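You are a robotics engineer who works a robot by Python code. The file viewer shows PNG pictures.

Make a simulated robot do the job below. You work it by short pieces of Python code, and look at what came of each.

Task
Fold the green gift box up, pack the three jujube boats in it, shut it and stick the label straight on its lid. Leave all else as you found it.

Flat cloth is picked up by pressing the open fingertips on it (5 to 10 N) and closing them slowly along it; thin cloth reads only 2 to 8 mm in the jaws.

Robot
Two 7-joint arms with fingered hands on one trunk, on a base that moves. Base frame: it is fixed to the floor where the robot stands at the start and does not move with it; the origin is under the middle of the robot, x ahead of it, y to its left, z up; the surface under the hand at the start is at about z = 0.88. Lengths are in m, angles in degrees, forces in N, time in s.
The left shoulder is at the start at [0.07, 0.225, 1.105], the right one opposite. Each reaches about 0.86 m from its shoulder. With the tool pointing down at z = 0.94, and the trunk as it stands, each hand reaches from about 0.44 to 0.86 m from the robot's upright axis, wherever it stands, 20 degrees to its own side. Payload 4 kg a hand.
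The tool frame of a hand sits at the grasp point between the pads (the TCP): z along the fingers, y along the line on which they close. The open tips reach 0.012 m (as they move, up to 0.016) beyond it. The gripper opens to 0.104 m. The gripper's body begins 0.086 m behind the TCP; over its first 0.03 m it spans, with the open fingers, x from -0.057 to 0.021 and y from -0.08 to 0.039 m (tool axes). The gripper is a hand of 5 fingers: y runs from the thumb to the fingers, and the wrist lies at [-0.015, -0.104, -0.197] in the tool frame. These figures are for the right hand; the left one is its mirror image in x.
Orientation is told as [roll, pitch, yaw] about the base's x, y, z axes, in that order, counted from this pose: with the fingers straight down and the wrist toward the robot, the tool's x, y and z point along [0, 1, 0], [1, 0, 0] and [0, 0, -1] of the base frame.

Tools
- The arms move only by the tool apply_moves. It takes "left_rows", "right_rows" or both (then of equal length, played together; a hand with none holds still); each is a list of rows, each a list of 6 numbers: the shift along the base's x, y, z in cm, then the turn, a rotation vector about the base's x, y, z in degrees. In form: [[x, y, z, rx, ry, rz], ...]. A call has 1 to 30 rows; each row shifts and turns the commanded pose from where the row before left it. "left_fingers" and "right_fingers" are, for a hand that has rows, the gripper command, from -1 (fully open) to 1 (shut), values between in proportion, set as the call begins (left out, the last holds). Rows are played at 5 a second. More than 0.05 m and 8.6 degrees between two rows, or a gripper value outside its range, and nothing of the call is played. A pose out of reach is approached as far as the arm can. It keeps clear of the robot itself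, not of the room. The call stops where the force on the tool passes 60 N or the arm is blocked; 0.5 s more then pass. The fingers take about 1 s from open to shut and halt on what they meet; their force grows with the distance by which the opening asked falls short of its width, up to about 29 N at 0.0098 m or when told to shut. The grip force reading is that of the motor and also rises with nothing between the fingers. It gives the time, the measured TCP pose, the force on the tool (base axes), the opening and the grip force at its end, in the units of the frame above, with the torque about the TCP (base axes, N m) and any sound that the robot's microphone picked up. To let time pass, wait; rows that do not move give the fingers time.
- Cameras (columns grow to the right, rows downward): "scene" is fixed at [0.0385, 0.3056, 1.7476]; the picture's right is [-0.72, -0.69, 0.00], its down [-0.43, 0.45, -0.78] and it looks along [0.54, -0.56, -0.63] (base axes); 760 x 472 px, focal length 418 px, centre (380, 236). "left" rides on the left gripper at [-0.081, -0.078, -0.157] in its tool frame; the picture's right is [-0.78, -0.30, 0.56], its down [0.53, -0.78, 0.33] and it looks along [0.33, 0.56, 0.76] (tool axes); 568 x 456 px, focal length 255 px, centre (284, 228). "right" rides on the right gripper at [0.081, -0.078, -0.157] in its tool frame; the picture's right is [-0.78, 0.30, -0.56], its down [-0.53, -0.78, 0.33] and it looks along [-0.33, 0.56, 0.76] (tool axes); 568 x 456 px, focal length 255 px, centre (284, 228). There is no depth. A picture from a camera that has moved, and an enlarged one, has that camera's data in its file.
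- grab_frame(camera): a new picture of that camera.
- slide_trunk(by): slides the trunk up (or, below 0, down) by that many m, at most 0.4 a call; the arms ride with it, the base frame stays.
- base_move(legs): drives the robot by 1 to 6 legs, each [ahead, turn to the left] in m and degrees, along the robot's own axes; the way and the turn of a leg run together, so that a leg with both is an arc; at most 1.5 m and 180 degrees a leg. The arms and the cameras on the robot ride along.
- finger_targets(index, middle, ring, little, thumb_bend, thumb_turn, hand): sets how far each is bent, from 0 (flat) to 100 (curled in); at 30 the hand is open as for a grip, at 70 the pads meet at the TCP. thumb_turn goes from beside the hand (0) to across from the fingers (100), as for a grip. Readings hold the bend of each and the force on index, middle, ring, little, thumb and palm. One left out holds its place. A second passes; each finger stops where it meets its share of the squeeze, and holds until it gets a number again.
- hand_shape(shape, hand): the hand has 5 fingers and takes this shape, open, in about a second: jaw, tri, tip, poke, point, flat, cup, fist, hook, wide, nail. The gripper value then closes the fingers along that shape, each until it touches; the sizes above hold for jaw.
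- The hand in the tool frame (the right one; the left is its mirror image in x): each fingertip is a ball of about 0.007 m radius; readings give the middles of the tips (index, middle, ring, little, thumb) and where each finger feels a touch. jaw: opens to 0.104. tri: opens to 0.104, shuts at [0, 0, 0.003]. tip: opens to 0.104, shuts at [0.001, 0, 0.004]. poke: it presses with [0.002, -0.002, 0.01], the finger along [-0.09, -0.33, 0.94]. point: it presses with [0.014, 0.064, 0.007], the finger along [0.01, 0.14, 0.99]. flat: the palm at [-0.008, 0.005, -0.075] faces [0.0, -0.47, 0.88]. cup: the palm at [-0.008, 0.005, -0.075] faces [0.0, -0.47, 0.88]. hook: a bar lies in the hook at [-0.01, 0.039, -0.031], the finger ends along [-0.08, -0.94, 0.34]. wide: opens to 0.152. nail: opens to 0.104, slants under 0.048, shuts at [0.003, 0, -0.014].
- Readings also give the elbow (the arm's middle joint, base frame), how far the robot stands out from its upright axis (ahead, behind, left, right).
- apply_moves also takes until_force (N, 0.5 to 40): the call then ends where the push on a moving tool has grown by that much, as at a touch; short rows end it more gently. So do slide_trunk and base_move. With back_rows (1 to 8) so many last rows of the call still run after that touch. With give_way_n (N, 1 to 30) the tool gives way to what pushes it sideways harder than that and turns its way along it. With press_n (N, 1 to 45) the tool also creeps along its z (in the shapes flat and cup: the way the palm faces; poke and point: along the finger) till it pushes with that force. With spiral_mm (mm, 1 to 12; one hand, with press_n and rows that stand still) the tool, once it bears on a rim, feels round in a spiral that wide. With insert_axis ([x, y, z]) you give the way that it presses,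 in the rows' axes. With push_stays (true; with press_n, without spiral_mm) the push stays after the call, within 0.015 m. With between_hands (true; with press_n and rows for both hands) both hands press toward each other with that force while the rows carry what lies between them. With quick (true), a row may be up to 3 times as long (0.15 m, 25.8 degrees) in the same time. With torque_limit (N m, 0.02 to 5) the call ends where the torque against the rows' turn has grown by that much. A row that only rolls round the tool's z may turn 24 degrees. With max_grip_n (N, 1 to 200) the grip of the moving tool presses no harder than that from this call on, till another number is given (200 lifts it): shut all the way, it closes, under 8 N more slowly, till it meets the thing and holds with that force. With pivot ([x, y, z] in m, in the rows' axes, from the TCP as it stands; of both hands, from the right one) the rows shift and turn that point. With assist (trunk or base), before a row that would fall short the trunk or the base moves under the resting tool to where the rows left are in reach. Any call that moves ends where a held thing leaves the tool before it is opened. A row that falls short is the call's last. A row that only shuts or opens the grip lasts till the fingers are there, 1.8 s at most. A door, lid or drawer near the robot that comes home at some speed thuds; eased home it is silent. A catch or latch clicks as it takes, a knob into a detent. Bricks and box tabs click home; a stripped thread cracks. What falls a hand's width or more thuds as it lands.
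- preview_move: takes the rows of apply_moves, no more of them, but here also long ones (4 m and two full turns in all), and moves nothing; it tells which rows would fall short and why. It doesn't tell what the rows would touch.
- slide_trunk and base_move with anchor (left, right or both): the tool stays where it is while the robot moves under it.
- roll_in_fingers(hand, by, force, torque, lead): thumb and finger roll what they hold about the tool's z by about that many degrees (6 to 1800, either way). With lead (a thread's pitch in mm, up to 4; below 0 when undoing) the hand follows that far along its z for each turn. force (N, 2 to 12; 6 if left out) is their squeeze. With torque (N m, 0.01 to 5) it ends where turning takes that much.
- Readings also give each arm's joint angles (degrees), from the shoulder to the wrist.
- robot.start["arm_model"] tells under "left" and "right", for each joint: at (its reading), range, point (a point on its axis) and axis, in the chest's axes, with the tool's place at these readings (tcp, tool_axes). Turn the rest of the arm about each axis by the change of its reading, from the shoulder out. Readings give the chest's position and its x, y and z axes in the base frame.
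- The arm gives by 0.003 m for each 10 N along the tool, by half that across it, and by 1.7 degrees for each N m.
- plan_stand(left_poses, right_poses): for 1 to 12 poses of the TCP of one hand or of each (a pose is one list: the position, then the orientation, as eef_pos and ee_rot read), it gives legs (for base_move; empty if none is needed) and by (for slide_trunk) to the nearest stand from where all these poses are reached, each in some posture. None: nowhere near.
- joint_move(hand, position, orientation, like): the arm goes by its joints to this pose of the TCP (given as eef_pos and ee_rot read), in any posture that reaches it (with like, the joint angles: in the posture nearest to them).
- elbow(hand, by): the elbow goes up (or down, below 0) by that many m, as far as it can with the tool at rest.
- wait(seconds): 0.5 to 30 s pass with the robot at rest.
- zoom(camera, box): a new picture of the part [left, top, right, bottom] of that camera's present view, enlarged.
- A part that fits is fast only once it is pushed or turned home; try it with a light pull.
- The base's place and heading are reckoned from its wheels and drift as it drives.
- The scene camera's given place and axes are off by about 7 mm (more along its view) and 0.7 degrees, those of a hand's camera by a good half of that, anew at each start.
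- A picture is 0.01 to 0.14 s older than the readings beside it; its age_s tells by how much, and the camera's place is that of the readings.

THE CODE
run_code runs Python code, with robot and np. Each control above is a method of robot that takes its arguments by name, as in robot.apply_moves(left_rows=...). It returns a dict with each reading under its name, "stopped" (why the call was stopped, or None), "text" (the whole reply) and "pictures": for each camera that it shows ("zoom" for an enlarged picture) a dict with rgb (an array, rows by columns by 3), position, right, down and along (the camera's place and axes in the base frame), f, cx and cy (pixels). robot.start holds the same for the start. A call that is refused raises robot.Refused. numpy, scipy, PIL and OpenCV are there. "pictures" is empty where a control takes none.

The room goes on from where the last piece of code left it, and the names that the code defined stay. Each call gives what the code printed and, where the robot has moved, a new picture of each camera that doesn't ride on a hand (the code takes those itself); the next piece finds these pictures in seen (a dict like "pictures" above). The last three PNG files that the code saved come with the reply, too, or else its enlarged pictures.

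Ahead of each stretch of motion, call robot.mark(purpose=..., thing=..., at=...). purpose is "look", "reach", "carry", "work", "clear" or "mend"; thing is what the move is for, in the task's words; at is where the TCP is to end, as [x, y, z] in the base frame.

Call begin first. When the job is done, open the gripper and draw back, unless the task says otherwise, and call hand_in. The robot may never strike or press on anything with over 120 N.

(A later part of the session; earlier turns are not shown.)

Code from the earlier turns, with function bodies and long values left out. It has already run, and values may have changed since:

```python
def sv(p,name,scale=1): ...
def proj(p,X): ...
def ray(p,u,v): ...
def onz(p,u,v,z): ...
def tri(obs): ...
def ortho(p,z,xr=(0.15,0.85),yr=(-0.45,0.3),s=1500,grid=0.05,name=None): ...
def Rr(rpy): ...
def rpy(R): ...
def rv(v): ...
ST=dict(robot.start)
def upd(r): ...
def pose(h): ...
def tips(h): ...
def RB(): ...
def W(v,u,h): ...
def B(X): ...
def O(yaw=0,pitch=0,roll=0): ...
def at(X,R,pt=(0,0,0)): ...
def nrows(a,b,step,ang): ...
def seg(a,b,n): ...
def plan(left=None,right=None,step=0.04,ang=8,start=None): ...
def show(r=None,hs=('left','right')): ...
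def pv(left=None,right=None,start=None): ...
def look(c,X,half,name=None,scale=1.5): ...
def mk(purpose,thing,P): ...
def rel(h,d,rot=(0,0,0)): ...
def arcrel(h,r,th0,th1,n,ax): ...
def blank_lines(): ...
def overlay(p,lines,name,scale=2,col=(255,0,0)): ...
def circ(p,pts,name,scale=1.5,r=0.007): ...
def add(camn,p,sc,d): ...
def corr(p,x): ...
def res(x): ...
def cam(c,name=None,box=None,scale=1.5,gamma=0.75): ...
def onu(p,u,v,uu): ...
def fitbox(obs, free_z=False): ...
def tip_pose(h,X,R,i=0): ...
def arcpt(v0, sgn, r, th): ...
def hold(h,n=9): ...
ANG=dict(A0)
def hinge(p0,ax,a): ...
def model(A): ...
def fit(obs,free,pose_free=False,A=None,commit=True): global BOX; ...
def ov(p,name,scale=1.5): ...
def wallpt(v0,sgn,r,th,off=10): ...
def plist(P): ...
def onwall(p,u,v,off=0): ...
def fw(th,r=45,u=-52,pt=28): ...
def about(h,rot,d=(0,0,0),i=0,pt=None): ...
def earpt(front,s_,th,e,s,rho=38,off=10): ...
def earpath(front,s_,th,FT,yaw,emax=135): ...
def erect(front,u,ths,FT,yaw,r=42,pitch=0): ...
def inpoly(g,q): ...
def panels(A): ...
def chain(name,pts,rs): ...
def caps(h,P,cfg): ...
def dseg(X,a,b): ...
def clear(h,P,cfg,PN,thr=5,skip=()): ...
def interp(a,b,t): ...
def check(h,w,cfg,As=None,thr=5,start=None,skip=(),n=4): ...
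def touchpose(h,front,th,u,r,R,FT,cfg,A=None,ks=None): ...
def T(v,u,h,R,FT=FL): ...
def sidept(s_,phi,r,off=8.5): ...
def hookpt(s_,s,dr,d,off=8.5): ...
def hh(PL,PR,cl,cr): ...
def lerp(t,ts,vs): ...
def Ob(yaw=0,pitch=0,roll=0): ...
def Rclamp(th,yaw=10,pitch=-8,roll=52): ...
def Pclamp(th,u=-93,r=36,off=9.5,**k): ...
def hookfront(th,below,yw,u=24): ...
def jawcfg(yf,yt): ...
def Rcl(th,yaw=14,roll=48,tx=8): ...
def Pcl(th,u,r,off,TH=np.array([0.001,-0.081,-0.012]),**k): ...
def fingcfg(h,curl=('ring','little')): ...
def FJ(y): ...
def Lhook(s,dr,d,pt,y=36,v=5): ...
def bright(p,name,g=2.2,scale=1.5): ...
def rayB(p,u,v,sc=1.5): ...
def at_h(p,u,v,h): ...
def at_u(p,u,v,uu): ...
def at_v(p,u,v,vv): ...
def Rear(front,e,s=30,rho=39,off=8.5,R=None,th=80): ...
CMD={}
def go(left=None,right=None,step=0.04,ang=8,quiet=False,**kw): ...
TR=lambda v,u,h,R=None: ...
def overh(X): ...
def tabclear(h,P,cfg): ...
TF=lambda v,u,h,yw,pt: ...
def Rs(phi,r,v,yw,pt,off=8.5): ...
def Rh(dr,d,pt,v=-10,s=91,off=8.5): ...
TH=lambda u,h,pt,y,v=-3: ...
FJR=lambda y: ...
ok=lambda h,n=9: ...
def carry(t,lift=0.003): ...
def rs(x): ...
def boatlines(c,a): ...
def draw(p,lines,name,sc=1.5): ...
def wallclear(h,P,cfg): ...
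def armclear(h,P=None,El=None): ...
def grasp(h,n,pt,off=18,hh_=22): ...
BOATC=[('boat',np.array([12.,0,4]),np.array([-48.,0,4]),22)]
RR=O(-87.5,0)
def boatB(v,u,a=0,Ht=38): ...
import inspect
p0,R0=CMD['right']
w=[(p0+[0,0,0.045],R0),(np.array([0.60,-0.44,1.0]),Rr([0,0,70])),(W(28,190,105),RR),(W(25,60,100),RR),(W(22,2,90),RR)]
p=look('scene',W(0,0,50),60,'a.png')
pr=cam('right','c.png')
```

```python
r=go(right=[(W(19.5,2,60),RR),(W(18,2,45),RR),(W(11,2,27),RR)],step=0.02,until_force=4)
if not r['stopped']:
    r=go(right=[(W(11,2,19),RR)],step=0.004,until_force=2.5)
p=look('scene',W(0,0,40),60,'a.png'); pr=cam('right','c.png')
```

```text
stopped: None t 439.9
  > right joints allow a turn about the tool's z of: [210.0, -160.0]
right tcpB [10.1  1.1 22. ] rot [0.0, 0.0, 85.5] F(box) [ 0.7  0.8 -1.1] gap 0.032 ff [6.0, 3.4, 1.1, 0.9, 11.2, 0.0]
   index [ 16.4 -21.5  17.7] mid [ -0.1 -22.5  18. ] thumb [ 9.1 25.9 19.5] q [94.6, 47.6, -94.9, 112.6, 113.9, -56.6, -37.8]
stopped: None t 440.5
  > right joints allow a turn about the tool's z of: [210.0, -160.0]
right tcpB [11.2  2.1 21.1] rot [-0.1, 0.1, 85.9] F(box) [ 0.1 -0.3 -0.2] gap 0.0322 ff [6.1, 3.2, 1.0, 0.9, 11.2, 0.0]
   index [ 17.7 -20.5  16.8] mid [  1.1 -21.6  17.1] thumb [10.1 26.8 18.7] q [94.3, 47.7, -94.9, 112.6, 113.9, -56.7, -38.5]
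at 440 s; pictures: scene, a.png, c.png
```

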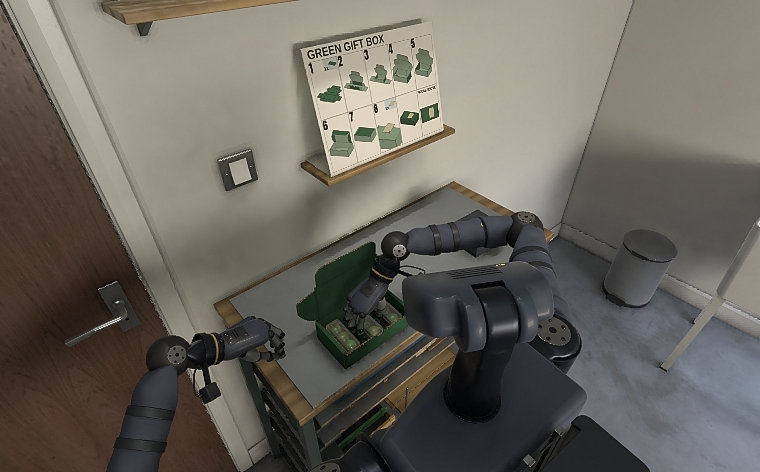

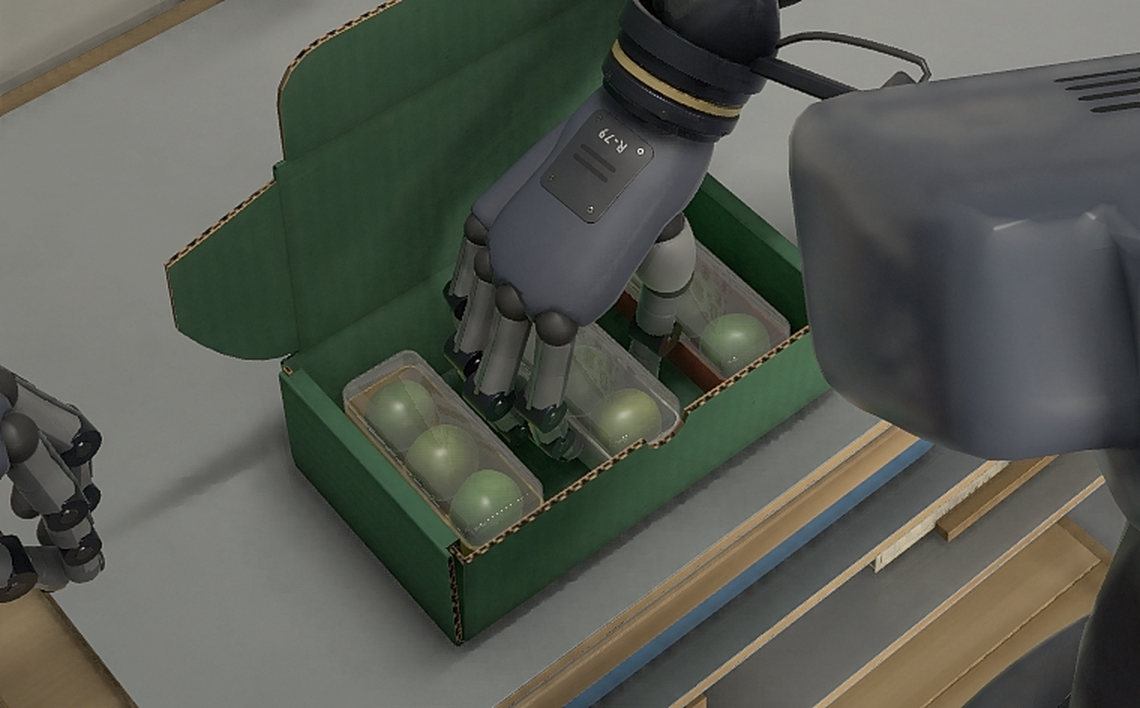

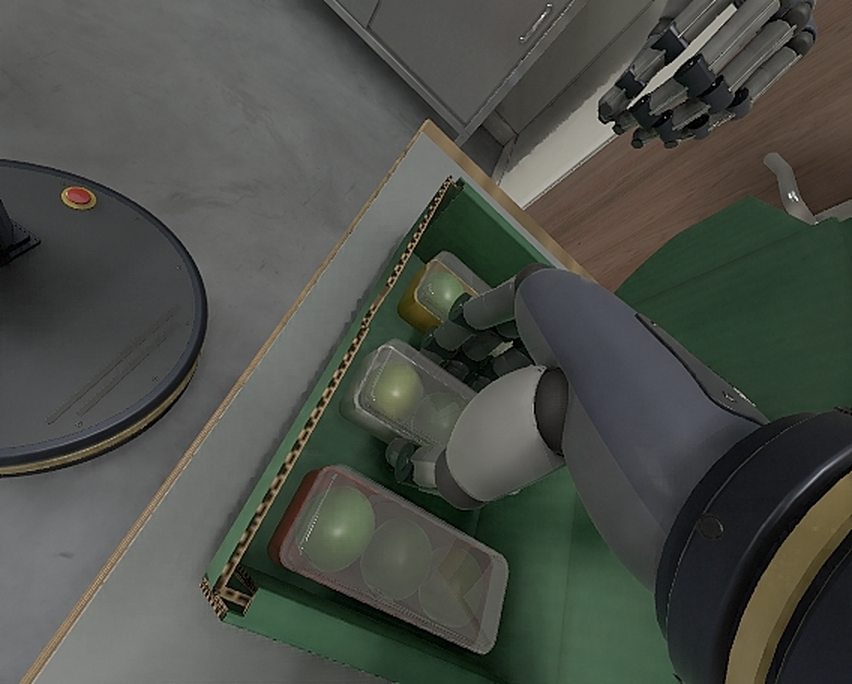

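```python
def HS(h,tilt=15,yaw=0):
    s=1 if h=='left' else -1
    z=np.array([0,s*np.cos(np.radians(tilt)),-np.sin(np.radians(tilt))]); y=np.array([-1.,0,0]); x=np.cross(y,z)
    return RB()@rv([0,0,s*yaw])@np.c_[x,y,z]
def TH(y): return np.array([0,-(y+1)/1000,0.003])
def flap_pt(h,th,rho=34,s_=66,dv=0,off=9):
    s=1 if h=='left' else -1; t=np.radians(th)
    d=np.array([np.sin(t),-s*np.cos(t)]); n=np.array([np.cos(t),s*np.sin(t)])
    lean=np.radians(ANG['b']+ANG['l']-90)
    v0=-59.5-57*np.cos(np.radians(ANG['b']))+s_*np.sin(lean)
    q=np.array([v0+dv,-s*93])+rho*d-off*n
    return W(q[0],q[1],57+s_)
o=ov(p,'a.png')
RL=HS('left',15)
w0=[at(W(-45,-215,122),interp(pose('left'),(pose('left')[0],RL),0.6)[1],TH(25)),at(W(-76,-160,123),RL,TH(25)),at(flap_pt('left',-8),RL,TH(25))]
ths=[10,30,50,70,90,105]
w1=[at(flap_pt('left',t,dv=dv),RL,TH(25)) for t,dv in zip(ths,[2,4,5,3,0,0])]
w2=[at(flap_pt('left',t),RL,TH(y)) for t,y in((125,21),(150,16))]
check('left',w0,jawcfg(25,26),thr=8)
check('left',w1,jawcfg(25,26),As=[{'dR':t} for t in ths],start=w0[-1],thr=8)
check('left',w2,jawcfg(16,17),As=[{'dR':t} for t in (125,150)],start=w1[-1],thr=8,n=1)
print([hh(P,pose('right'),jawcfg(20,21),jawcfg(24,24)) for P in w1[-2:]+w2])
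rows=plan(w0+w1+w2,None,step=10,ang=170); r=robot.preview_move(**rows); print(r['text'])
```

```text
0 {}
1 {}
2 {'thumb-dR': -4.3}
0 {'thumb-dR': -4.2}
1 {'thumb-dR': -3.1}
2 {'thumb-dR': -3.3}
3 {'thumb-dR': -2.5}
4 {'thumb-dR': -0.4}
5 {'thumb-dR': 0.1, 'index-lid': 7.5, 'mid-lid': 7.2}
0 {'index-lid': -3.4, 'index-dR': 5.1, 'mid-lid': -3.4, 'mid-dR': 2.0, 'ring-lid': -4.0, 'ring-dR': -3.2, 'thumb-dR': -2.7}
1 {'index-lid': 0.0, 'mid-lid': -0.3, 'ring-lid': -0.8, 'ring-dR': 5.8, 'little-lid': -1.2, 'little-dR': -0.8, 'thumb-dR': 0.2}
[(np.float64(48.1), 'thumb', 'palm'), (np.float64(39.5), 'thumb', 'palm'), (np.float64(28.4), 'thumb', 'palm'), (np.float64(16.2), 'thumb', 'palm')]
every row is in reach
left fingertips at the last pose, as now bent (base frame): [[0.605, -0.109, 1.02], [0.606, -0.103, 1.003], [0.606, -0.096, 0.987], [0.609, -0.081, 0.976], [0.596, -0.105, 1.013]]
at 440 s; pictures: scene, a.png
```

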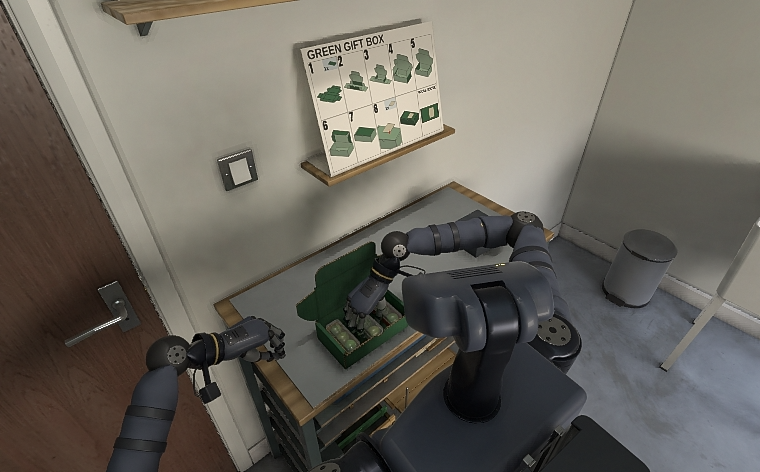

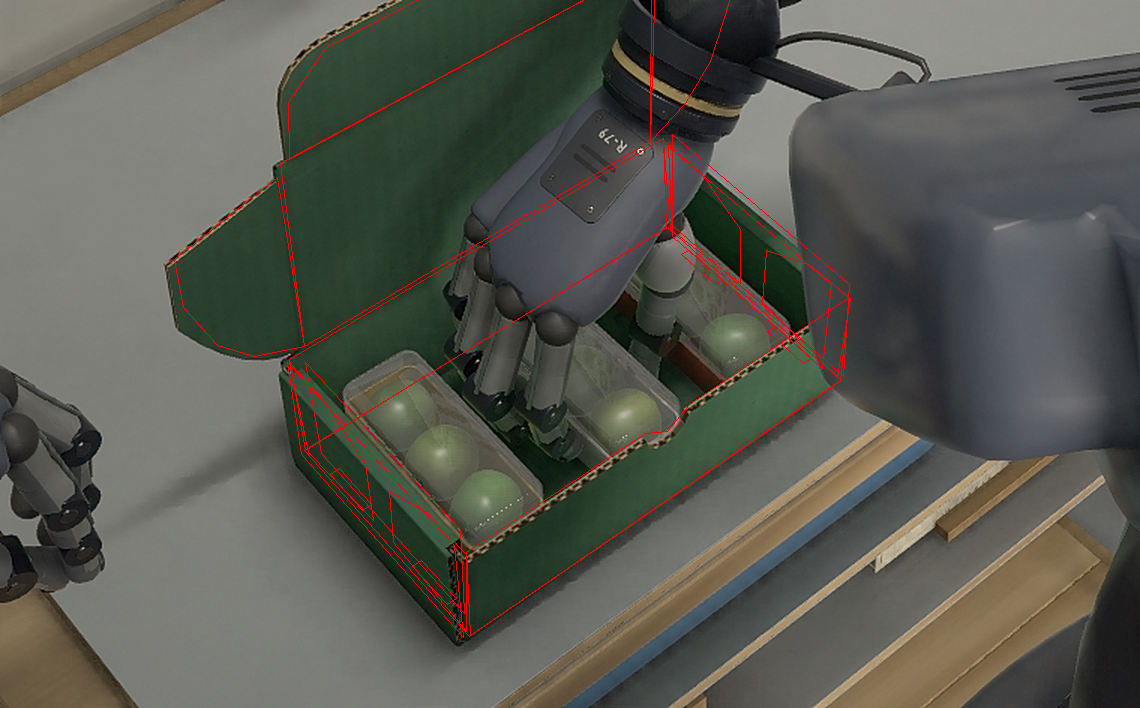

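```python
fit([(p,1.5,{'cFR':(460,641),'FtopR':(460,552),'lidtipR':(276,167),'dR1':(167,267),'dR2':(177,326),'dR0':(273,181),'nR':(640,443),'nL':(684,412)})],['l','dR','f'],True,commit=False)
fit([(pr,1.5,{'FtopL':(205,582),'FtopR':(450,179),'cFL':(228,622)})],['f'],True,commit=False)
```

```text
{'l': 3.8, 'dR': -1.9, 'f': 86.1} c [ 0.5413 -0.163   0.8905] yaw 172.7 res [ 0.1  0.  -0.4  3.1 -0.7  0.5  1.  -0.1  0.8 -4.2 -0.7  0.5  0.  -0.9
  0.1 -0.1]
{'f': 72.9} c [ 0.5555 -0.1633  0.8905] yaw 172.7 res [ -0.1   0.7  -0.6   1.    0.2 -15.6]
at 440 s; pictures: none, as the robot has not moved
```

```python
BOX=dict(c=np.array([0.5413,-0.1635,0.89046]),yaw=172.8); ANG.update(l=3.8,dR=-2)
RL=HS('left',8)
w0=[at(W(-45,-220,122),interp(pose('left'),(pose('left')[0],RL),0.6)[1],TH(25)),at(W(-78,-165,123),RL,TH(25)),at(flap_pt('left',-10,off=11),RL,TH(25))]
mk('work','green gift box (hold it down by the white boat)',pose('right')[0])
r=upd(robot.apply_moves(right_rows=[[0]*6]*3,press_n=7,insert_axis=[0,0,-1],push_stays=True)); show(r,['right']); CMD['right']=None
if not r['stopped']:
    mk('reach','left dust flap of the gift box',w0[-1])
    r=go(left=w0,left_fingers=0.35)
p=look('scene',W(-30,-60,80),60,'a.png'); pl=cam('left','b.png')
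print(ST['left_fingertips'],ST['left_elbow'])
```

```text
stopped: None t 441.3
  > right joints allow a turn about the tool's z of: [210.0, -160.0]
right tcpB [10.7  3.8 19.7] rot [-0.2, 0.2, 86.0] F(box) [0.3 0.7 6.5] gap 0.0328 ff [6.0, 3.5, 1.0, 1.0, 12.1, 0.1]
   index [ 17.4 -18.8  15.3] mid [  0.8 -20.   15.7] thumb [ 9.4 28.5 17.3] q [94.1, 47.7, -94.9, 112.5, 113.6, -56.5, -38.5]
stopped: None t 445.1
  > left joints allow a turn about the tool's z of: [360.0, -160.0]
left tcpB [-103.  -124.8  124.8] rot [-82.3, -0.1, -7.1] F(box) [-1.1 -1.   0.1] gap 0.0321 ff [0.0, 0.0, 0.1, 0.1, 0.1, 0.1]
   index [-127.  -119.6  130.8] mid [-125.9 -122.6  113.3] thumb [ -77.6 -121.5  123.7] q [94.3, 57.7, -111.1, 118.0, 130.6, 15.0, 40.5]
[[-0.0066, 0.024, 0.0044], [0.0112, 0.0229, 0.0038], [0.028, 0.0247, -0.0001], [0.043, 0.0262, -0.0134], [0.0006, -0.0254, 0.0034]] [0.4631, 0.4288, 1.1153]
at 445 s; pictures: scene, a.png, b.png
```

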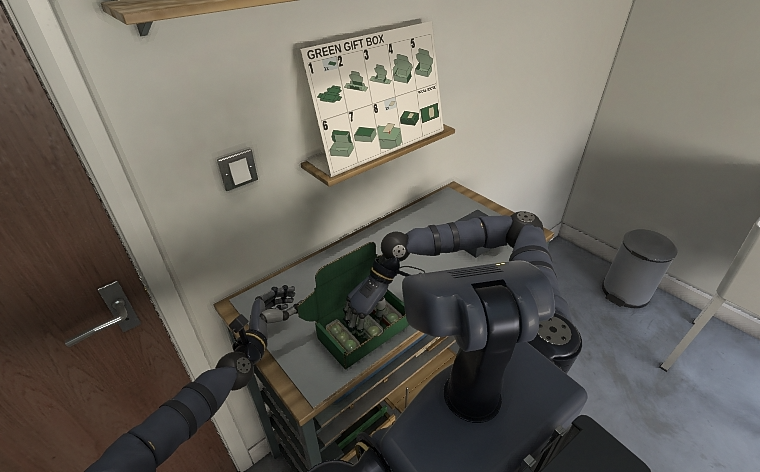

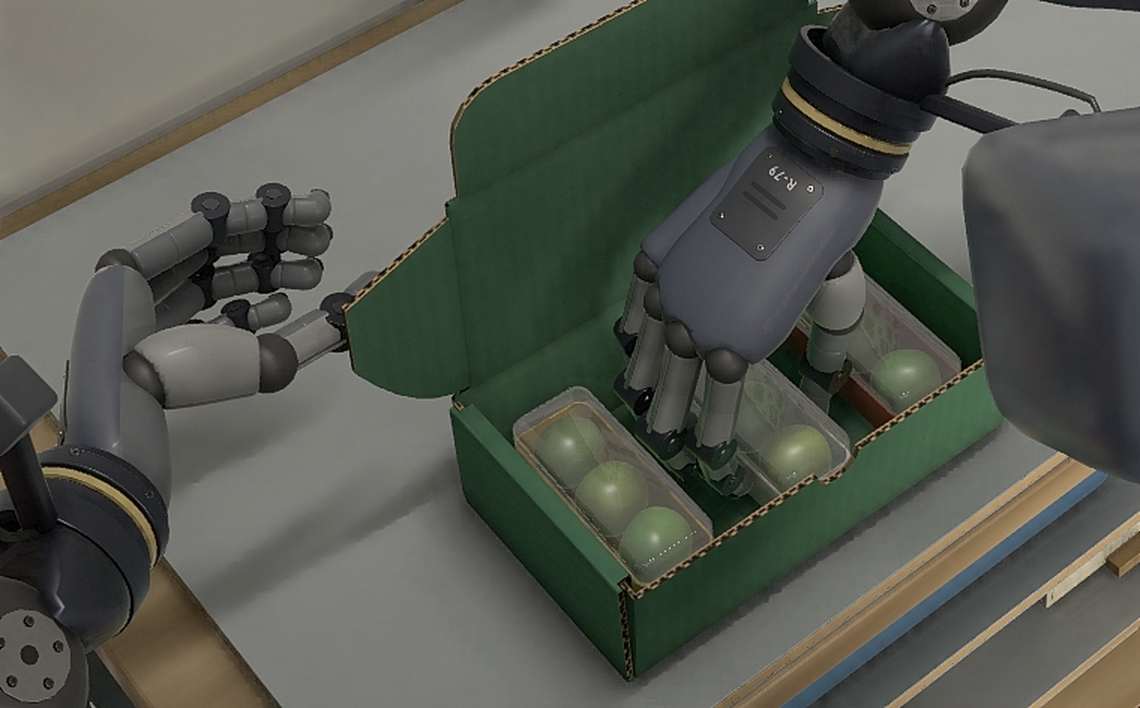

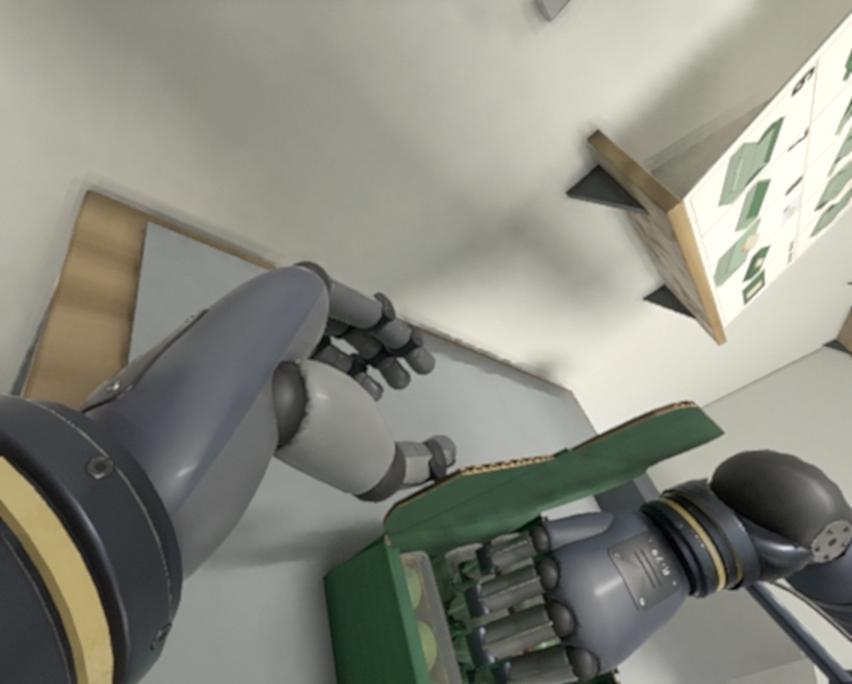

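```python
ths=[10,30,50,70,90,105]
w1=[at(flap_pt('left',t,dv=dv),RL,TH(24.5)) for t,dv in zip(ths,[2,4,5,3,0,0])]
mk('work','left dust flap of the gift box',w1[-1])
r=go(left=w1,step=0.012)
show(None,['right'])
p=look('scene',W(-30,-60,80),60,'a.png'); pl=cam('left','b.png')
```

```text
stopped: None t 447.3
  > left joints allow a turn about the tool's z of: [300.0, -160.0]
left tcpB [-49.7 -95.4 121.5] rot [-82.3, 0.0, -7.3] F(box) [ 0.5 -1.6 -0.1] gap 0.0354 ff [0.1, 0.1, 0.0, 0.0, 1.7, 0.0]
   index [-73.7 -90.1 127.5] mid [-72.6 -93.1 109.9] thumb [-21.  -91.2 121.5] q [100.3, 55.0, -119.9, 128.3, 142.2, 26.8, 29.6]
right tcpB [10.9  3.5 19.5] rot [-0.2, 0.3, 86.1] F(box) [0.2 1.1 5.8] gap 0.0318 ff [6.2, 3.4, 1.5, 0.8, 12.5, 0.0]
   index [ 17.6 -19.   15.1] mid [  2.2 -19.7  15.9] thumb [ 9.6 28.3 17.2] q [93.9, 47.7, -95.0, 112.6, 113.5, -56.4, -38.6]
at 447 s; pictures: scene, a.png, b.png
```

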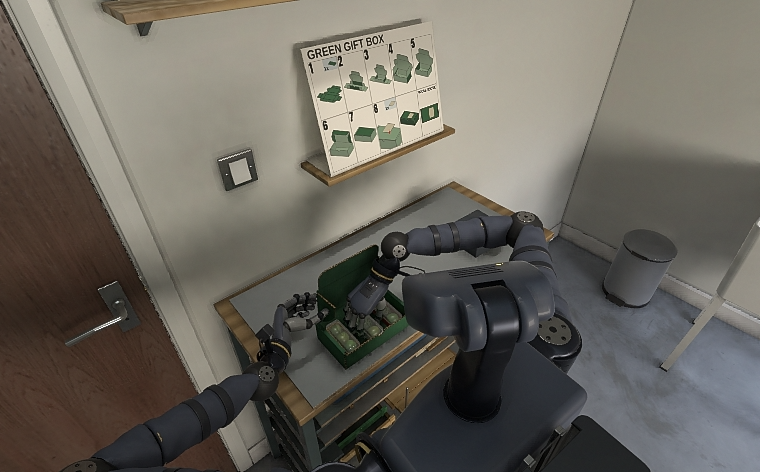

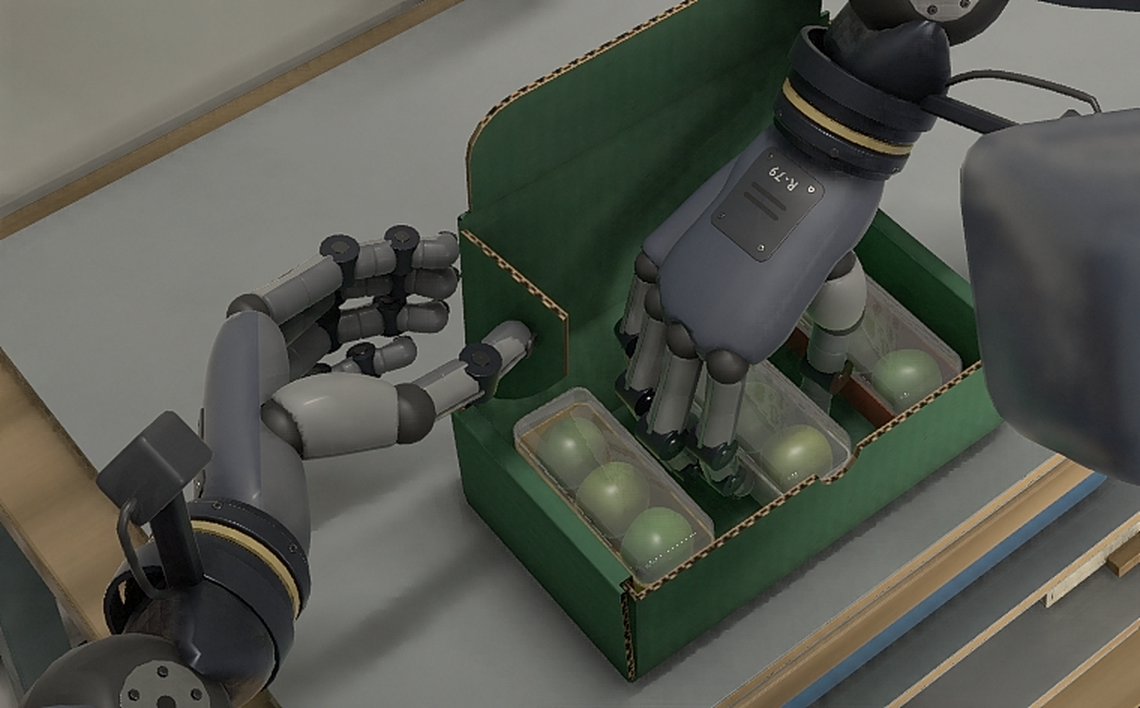

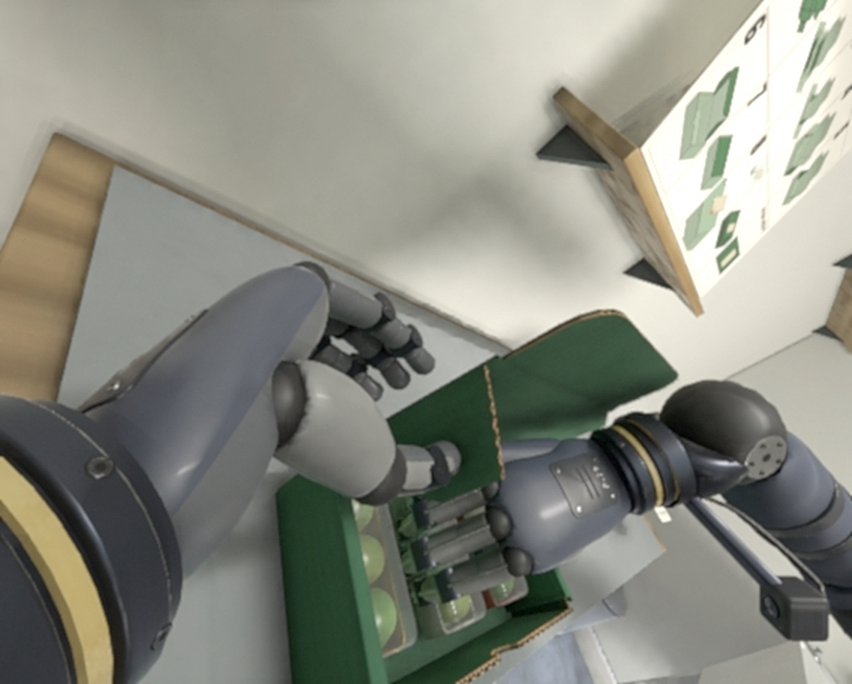

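```python
fit([(p,1.5,{'lidtipR':(460,218),'dR1':(567,317),'dR2':(566,372),'dR0':(463,231)}),(pl,1.5,{'dR0':(487,367),'dR1':(502,478)})],['l','dR'])
ANG['l']=3.8
w2=[at(flap_pt('left',t),RL,TH(y)) for t,y in((120,22),(135,19),(150,16))]
mk('work','left dust flap of the gift box',w2[-1])
r=go(left=w2,step=0.008,left_fingers=0.65)
show(None,['right'])
p=look('scene',W(-30,-60,100),45,'a.png'); pl=cam('left','b.png')
```

```text
{'l': 9.1, 'dR': 109.8} c [ 0.5413 -0.1635  0.8905] yaw 172.8 res [ 0.3  0.6 -1.  -1.  -0.9 -5.4  1.   0.6 -2.4  1.7 -2.3 -0.1]
stopped: None t 448.8
  > left joints allow a turn about the tool's z of: [300.0, -160.0]
left tcpB [-53.8 -72.3 126.2] rot [-82.2, -0.1, -7.2] F(box) [-0.9 -2.1 -1.1] gap 0.0162 ff [0.5, 0.0, 0.2, 1.0, 1.6, 0.1]
   index [-66.1 -68.7 131.5] mid [-69.3 -69.2 114.6] thumb [-36.9 -68.7 125.8] q [101.3, 49.8, -120.1, 127.5, 146.5, 30.5, 27.8]
right tcpB [10.9  3.6 19.4] rot [-0.2, 0.3, 86.1] F(box) [-0.5  0.6  6.1] gap 0.0318 ff [6.1, 3.2, 1.4, 0.8, 12.4, 0.1]
   index [ 17.6 -18.9  15. ] mid [  2.1 -19.6  15.8] thumb [ 9.6 28.4 17.1] q [93.9, 47.7, -94.9, 112.6, 113.4, -56.4, -38.6]
at 449 s; pictures: scene, a.png, b.png
```

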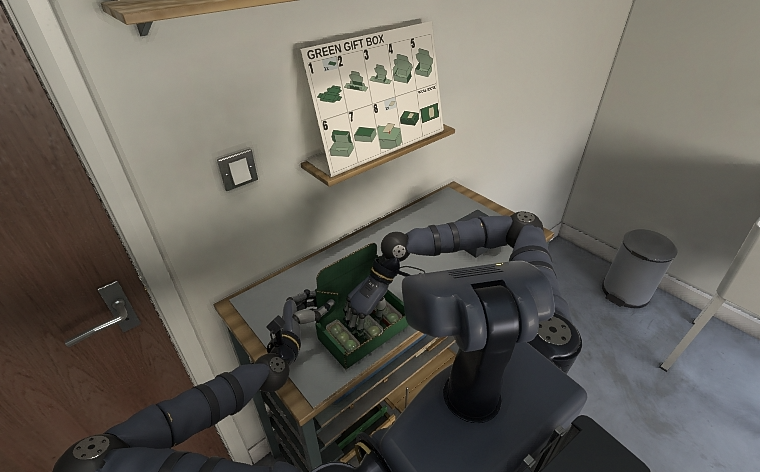

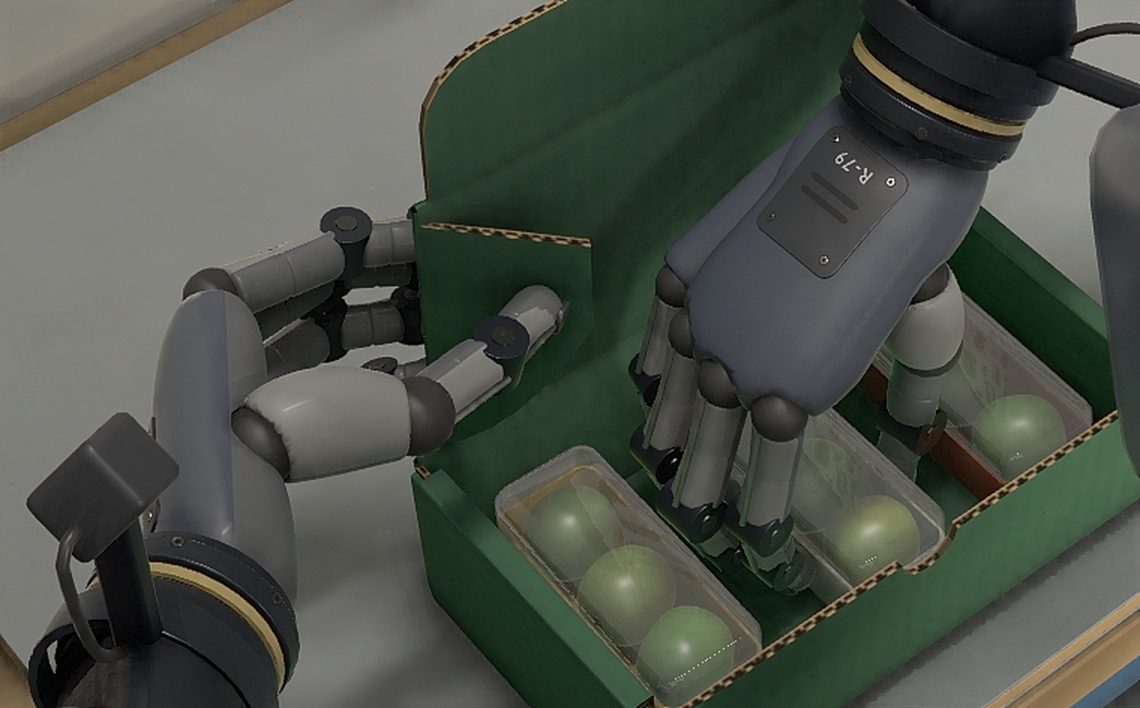

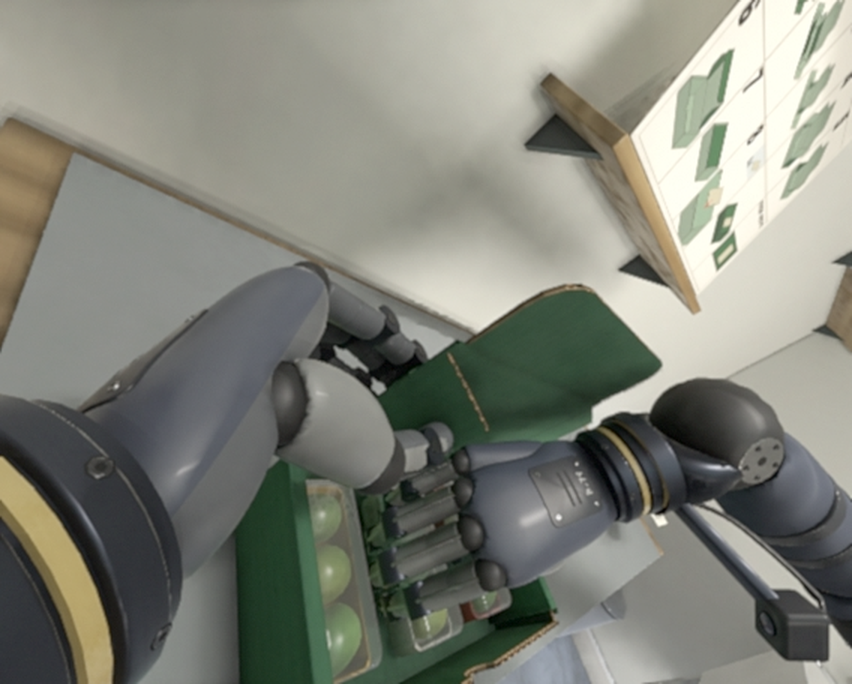

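```python
a=fit([(p,1.5,{'lidtipR':(413,208),'dR1':(590,243),'dR0':(421,225)}),(pl,1.5,{'dR0':(450,353),'dR1':(488,428)})],['l','dR'],commit=False)
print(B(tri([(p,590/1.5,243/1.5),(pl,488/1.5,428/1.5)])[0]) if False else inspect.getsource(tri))
```

```text
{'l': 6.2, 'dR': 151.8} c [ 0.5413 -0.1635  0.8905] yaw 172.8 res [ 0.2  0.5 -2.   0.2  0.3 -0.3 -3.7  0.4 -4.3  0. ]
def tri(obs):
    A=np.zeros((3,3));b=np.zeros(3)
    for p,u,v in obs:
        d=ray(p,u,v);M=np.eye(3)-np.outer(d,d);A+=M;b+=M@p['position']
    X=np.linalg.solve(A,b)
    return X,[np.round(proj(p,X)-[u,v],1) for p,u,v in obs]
at 449 s; pictures: none, as the robot has not moved
```

```python
w3=[at(flap_pt('left',125),RL,TH(22)),at(flap_pt('left',100),RL,TH(25)),at(W(-24,-120,123),RL,TH(25))]
mk('clear','left dust flap of the gift box',w3[-1])
r=go(left=w3,step=0.014,left_fingers=0.3)
p=look('scene',W(-30,-60,100),45,'a.png'); pl=cam('left','b.png')
```

```text
stopped: None t 450.5
  > left joints allow a turn about the tool's z of: [360.0, -40.0]
left tcpB [ -49.5 -122.4  124.4] rot [-82.3, 0.0, -7.2] F(box) [-0.6 -0.4 -0.3] gap 0.0362 ff [0.0, 0.1, 0.0, 0.0, 0.0, 0.1]
   index [ -74.1 -118.4  129.8] mid [ -74.6 -119.8  113. ] thumb [ -23.7 -119.6  124.5] q [100.3, 60.6, -119.5, 128.8, 137.6, 22.3, 32.6]
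at 451 s; pictures: scene, a.png, b.png
```

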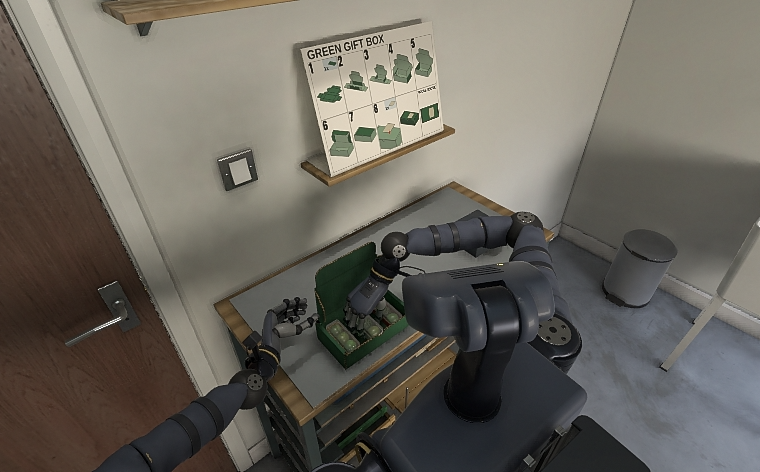

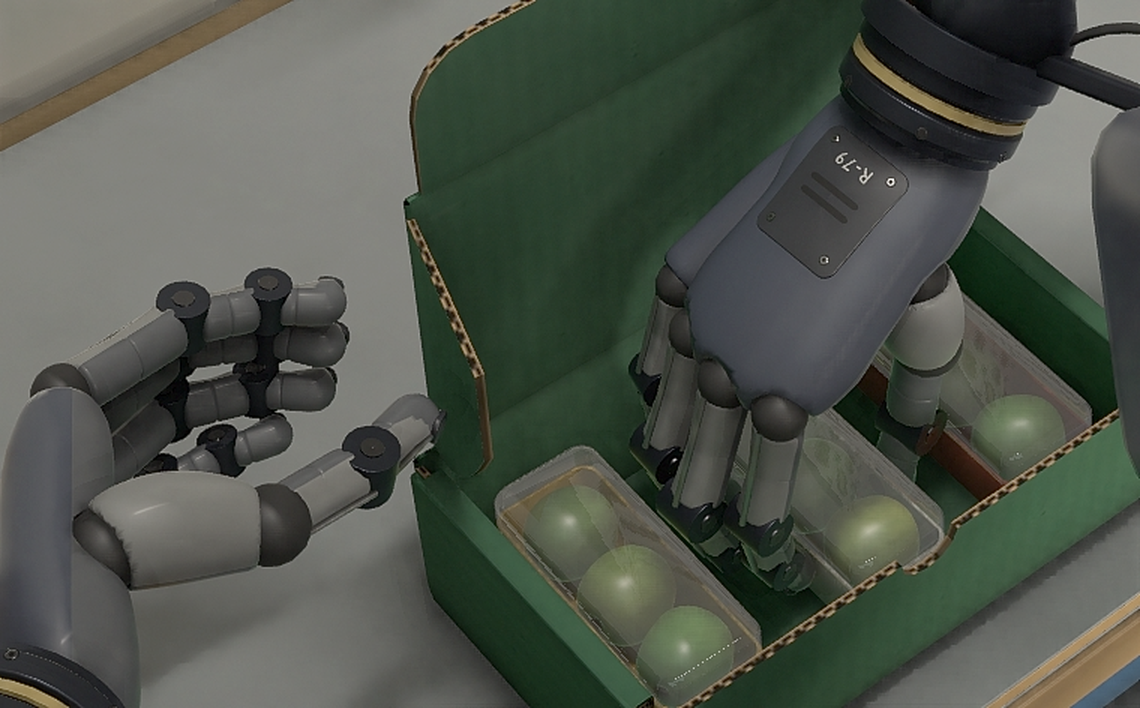

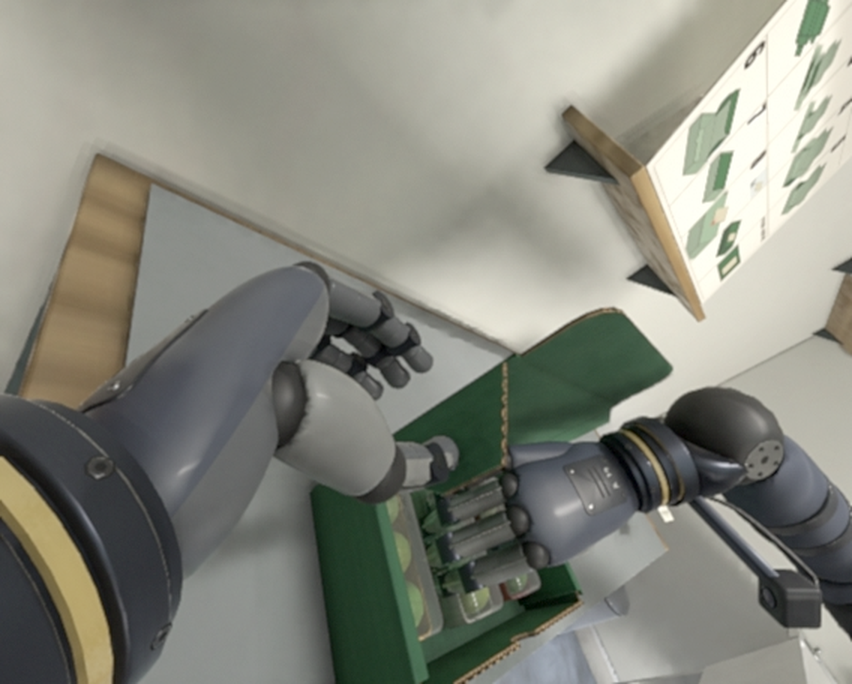

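```python
a=fit([(p,1.5,{'lidtipR':(406,202),'dR1':(479,376),'dR2':(488,452),'dR0':(412,219)}),(pl,1.5,{'dR0':(505,363),'dR1':(504,468)})],['l','dR'])
for a_,b_ in (((479,376),(504,468)),((412,219),(505,363))):
    X,e=tri([(p,a_[0]/1.5,a_[1]/1.5),(pl,b_[0]/1.5,b_[1]/1.5)]); print(B(X),e)
print(at_h(p,479,376,144),at_h(p,412,219,161))
```

```text
{'l': 4.8, 'dR': 79.9} c [ 0.5413 -0.1635  0.8905] yaw 172.8 res [ 0.7  0.6  0.5 -0.9 -0.4 -4.7  0.3  1.5 -1.3  2.7 -2.  -1.4]
[  -7.6 -103.5  144.4] [array([ 0.1, -0.1]), array([-0.,  0.])]
[-56.2 -93.3 163.3] [array([-1. , -1.4]), array([-0.1,  1. ])]
[  -8.  -103.3  144. ] [-57.3 -92.3 161. ]
at 451 s; pictures: none, as the robot has not moved
```

```python
wa=[at(flap_pt('left',85,rho=33),RL,TH(26)),at(flap_pt('left',110,rho=33),RL,TH(26)),at(flap_pt('left',135,rho=33),RL,TH(24))]
Pf=(W(-56.5,-69,125),RL)
print(B(wa[-1][0]))
mk('work','left dust flap of the gift box',Pf)
r=go(left=wa,step=0.015,quiet=True)
if not r['stopped']:
    r=go(left=[Pf],step=0.005,left_fingers=0.88)
    r=upd(robot.wait(seconds=3)); show(r)
p=look('scene',W(-30,-60,100),45,'a.png'); pl=cam('left','b.png')
```

```text
[-54.1 -79.  123.4]
stopped: None t 452.8
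  > left joints allow a turn about the tool's z of: [300.0, -160.0]
left tcpB [-57.3 -70.5 126. ] rot [-82.3, -0.1, -7.2] F(box) [ 0.1 -1.5  0.1] gap 0.0234 ff [0.6, 0.0, 0.8, 0.1, 1.5, 0.0]
   index [-71.3 -66.  132.2] mid [-74.  -67.6 114.6] thumb [-38.6 -68.2 126. ] q [101.7, 48.7, -120.3, 126.4, 146.3, 30.5, 28.9]
stopped: None t 455.9
left tcpB [-57.9 -68.  126. ] rot [-82.2, -0.1, -7.2] F(box) [0.1 0.  0.7] gap 0.0142 ff [1.3, 0.0, 0.0, 1.2, 1.7, 0.1]
   index [-68.2 -64.  131.1] mid [-69.8 -66.3 115. ] thumb [-43.4 -66.1 126.9] q [101.7, 48.5, -120.3, 126.4, 146.5, 30.7, 28.8]
right tcpB [10.8  3.5 19.3] rot [-0.2, 0.3, 86.1] F(box) [0.6 0.6 5.8] gap 0.0319 ff [5.9, 3.4, 2.1, 0.8, 12.3, 0.1]
   index [ 17.5 -19.   14.9] mid [  2.1 -19.7  15.7] thumb [ 9.5 28.3 17. ] q [93.9, 47.6, -94.9, 112.5, 113.5, -56.5, -38.6]
at 456 s; pictures: scene, a.png, b.png
```

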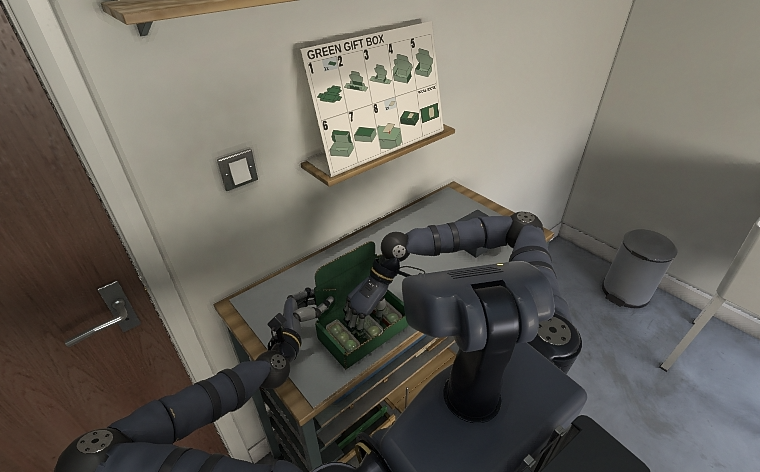

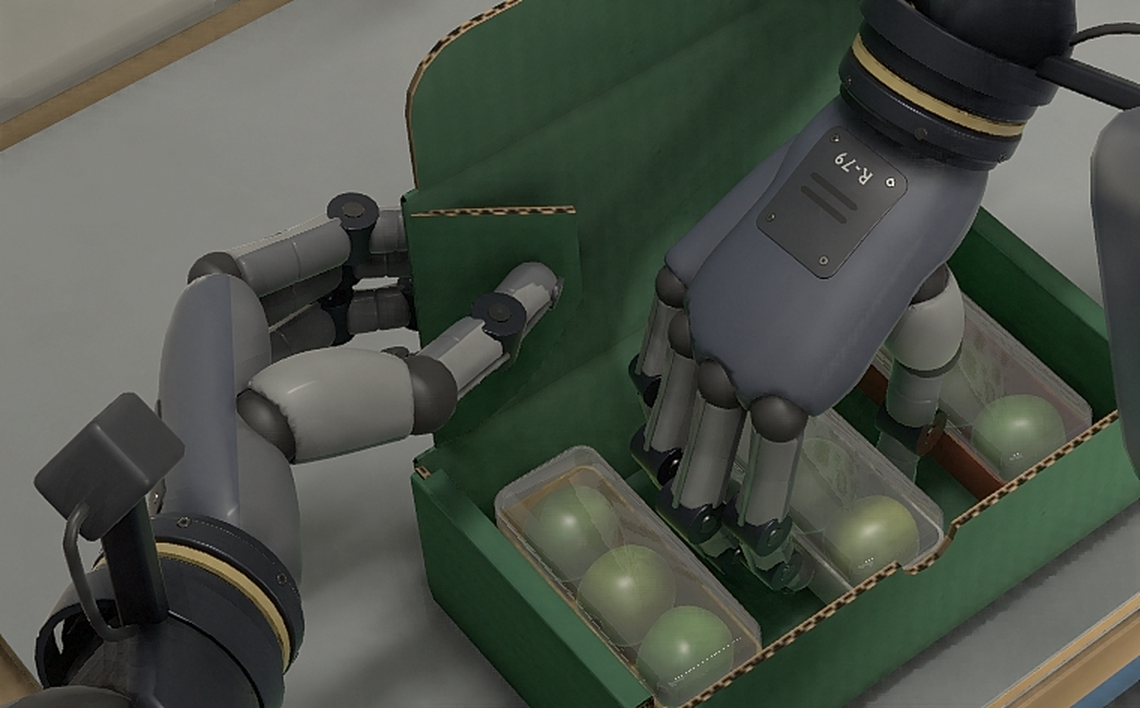

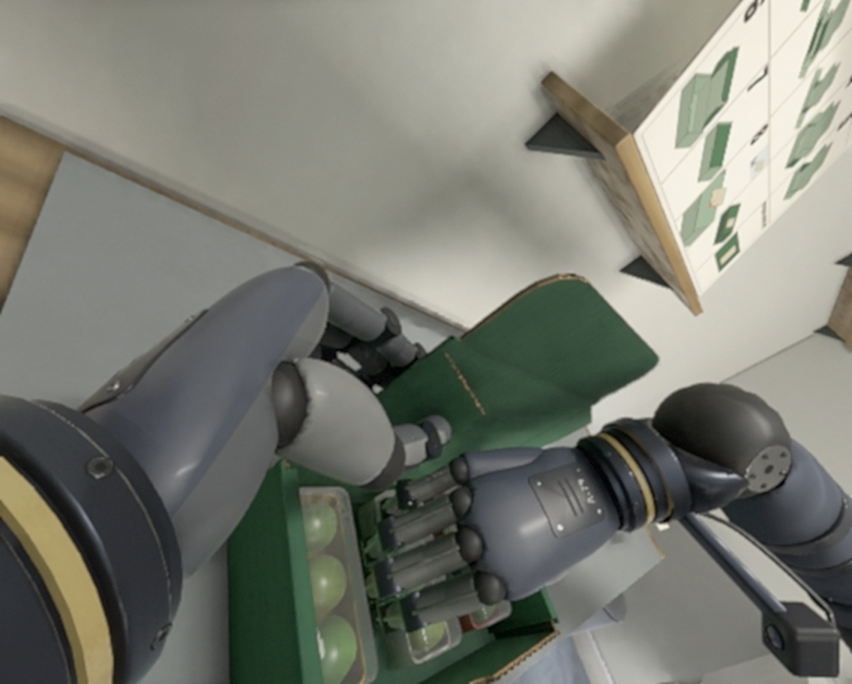

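```python
a=fit([(p,1.5,{'lidtipR':(403,195),'dR1':(575,210),'dR0':(412,214)}),(pl,1.5,{'dR0':(445,352),'dR1':(484,413)})],['l','dR'],commit=False)
print(at_h(p,575,210,144),at_h(p,412,214,161))
print(r['text'])
```

```text
{'l': 3.6, 'dR': 162.7} c [ 0.5413 -0.1635  0.8905] yaw 172.8 res [ 0.3  1.3 -1.8  0.4  0.2 -0.2 -2.7 -0.2 -3.4  0.2]
[-44.5 -45.1 144. ] [-59.  -91.2 161. ]
t: 455.9
left_eef_pos: [0.6073, -0.1033, 1.0165]
left_ee_rot: [-82.2, -0.1, -7.2]
left_ft_force: [-0.1, 0.0, 0.7]
left_mean force: [0.23, 0.48, -0.17]
left_torque: [0.01, -0.03, -0.03]
left_finger_gap: 0.0142
left_gripper_force: 4.0
left_shape: jaw
left_bend: [68.0, 67.0, 67.0, 70.0, 63.0, 100.0]
left_finger forces: [1.3, 0.0, 0.0, 1.2, 1.7, 0.1]
left_fingertips: [[-0.0055, 0.0103, 0.0033], [0.0107, 0.0118, 0.0032], [0.027, 0.0119, 0.0], [0.0424, 0.0101, -0.0117], [-0.0011, -0.0145, 0.0018]]
left_touch: [[-0.0058, 0.0044, 0.0036], -, -, [0.0428, 0.0054, -0.012], [-0.0012, -0.0091, 0.0042]]
left_joint angles: [101.7, 48.5, -120.3, 126.4, 146.5, 30.7, 28.8]
left_elbow: [0.4941, 0.3913, 1.1448]
right_eef_pos: [0.5301, -0.1656, 0.9098]
right_ee_rot: [-0.2, 0.3, 86.1]
right_ft_force: [-0.7, -0.5, 5.8]
right_mean force: [-0.36, -0.39, 5.9]
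right_still pressing with: 7
right_torque: [-0.05, 0.01, 0.05]
right_finger_gap: 0.0319
right_gripper_force: 12.2
right_shape: jaw
right_bend: [58.0, 58.0, 59.0, 61.0, 57.0, 100.0]
right_finger forces: [5.9, 3.4, 2.1, 0.8, 12.3, 0.1]
right_fingertips: [[0.0054, 0.0229, 0.0043], [-0.0101, 0.0227, 0.0036], [-0.0272, 0.0221, -0.0001], [-0.0427, 0.0225, -0.0114], [0.0001, -0.0248, 0.0025]]
right_touch: [[0.0064, 0.0182, 0.0039], [-0.0108, 0.0171, 0.0036], [-0.027, 0.016, 0.0], [-0.0427, 0.0163, -0.012], [0.0005, -0.0195, 0.0031]]
right_joint angles: [93.9, 47.6, -94.9, 112.5, 113.5, -56.5, -38.6]
right_elbow: [0.3413, -0.5116, 1.1242]
trunk travel left (down, up): [-0.603, 0.337]
robot x, y, heading: [0.1225, -0.0069, -10.1]
stands out: [0.547, 0.27, 0.536, 0.521]
chest position: [0.1194, -0.0105, 1.1084]
chest axes: [[0.9846, -0.175, 0.0003], [0.175, 0.9846, -0.0001], [-0.0002, 0.0001, 1.0]]
at 456 s; pictures: none, as the robot has not moved
```

```python
w3=[at(flap_pt('left',140),RL,TH(18)),at(flap_pt('left',110),RL,TH(25)),at(W(-24,-120,123),RL,TH(25))]
mk('clear','left dust flap of the gift box',w3[-1])
r=go(left=w3,step=0.014,left_fingers=0.3)
p=look('scene',W(-30,-60,100),45,'a.png'); pl=cam('left','b.png')
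```

```text
stopped: None t 457.6
  > left joints allow a turn about the tool's z of: [360.0, -40.0]
left tcpB [ -50.4 -123.5  126. ] rot [-82.3, 0.0, -7.2] F(box) [-0.4 -0.3  0. ] gap 0.0364 ff [0.0, 0.1, 0.0, 0.0, 0.0, 0.0]
   index [ -75.7 -118.5  130.7] mid [ -76.  -121.4  114.4] thumb [ -24.5 -120.6  125.5] q [99.7, 60.9, -118.5, 128.6, 138.2, 21.6, 31.9]
at 458 s; pictures: scene, a.png, b.png
```

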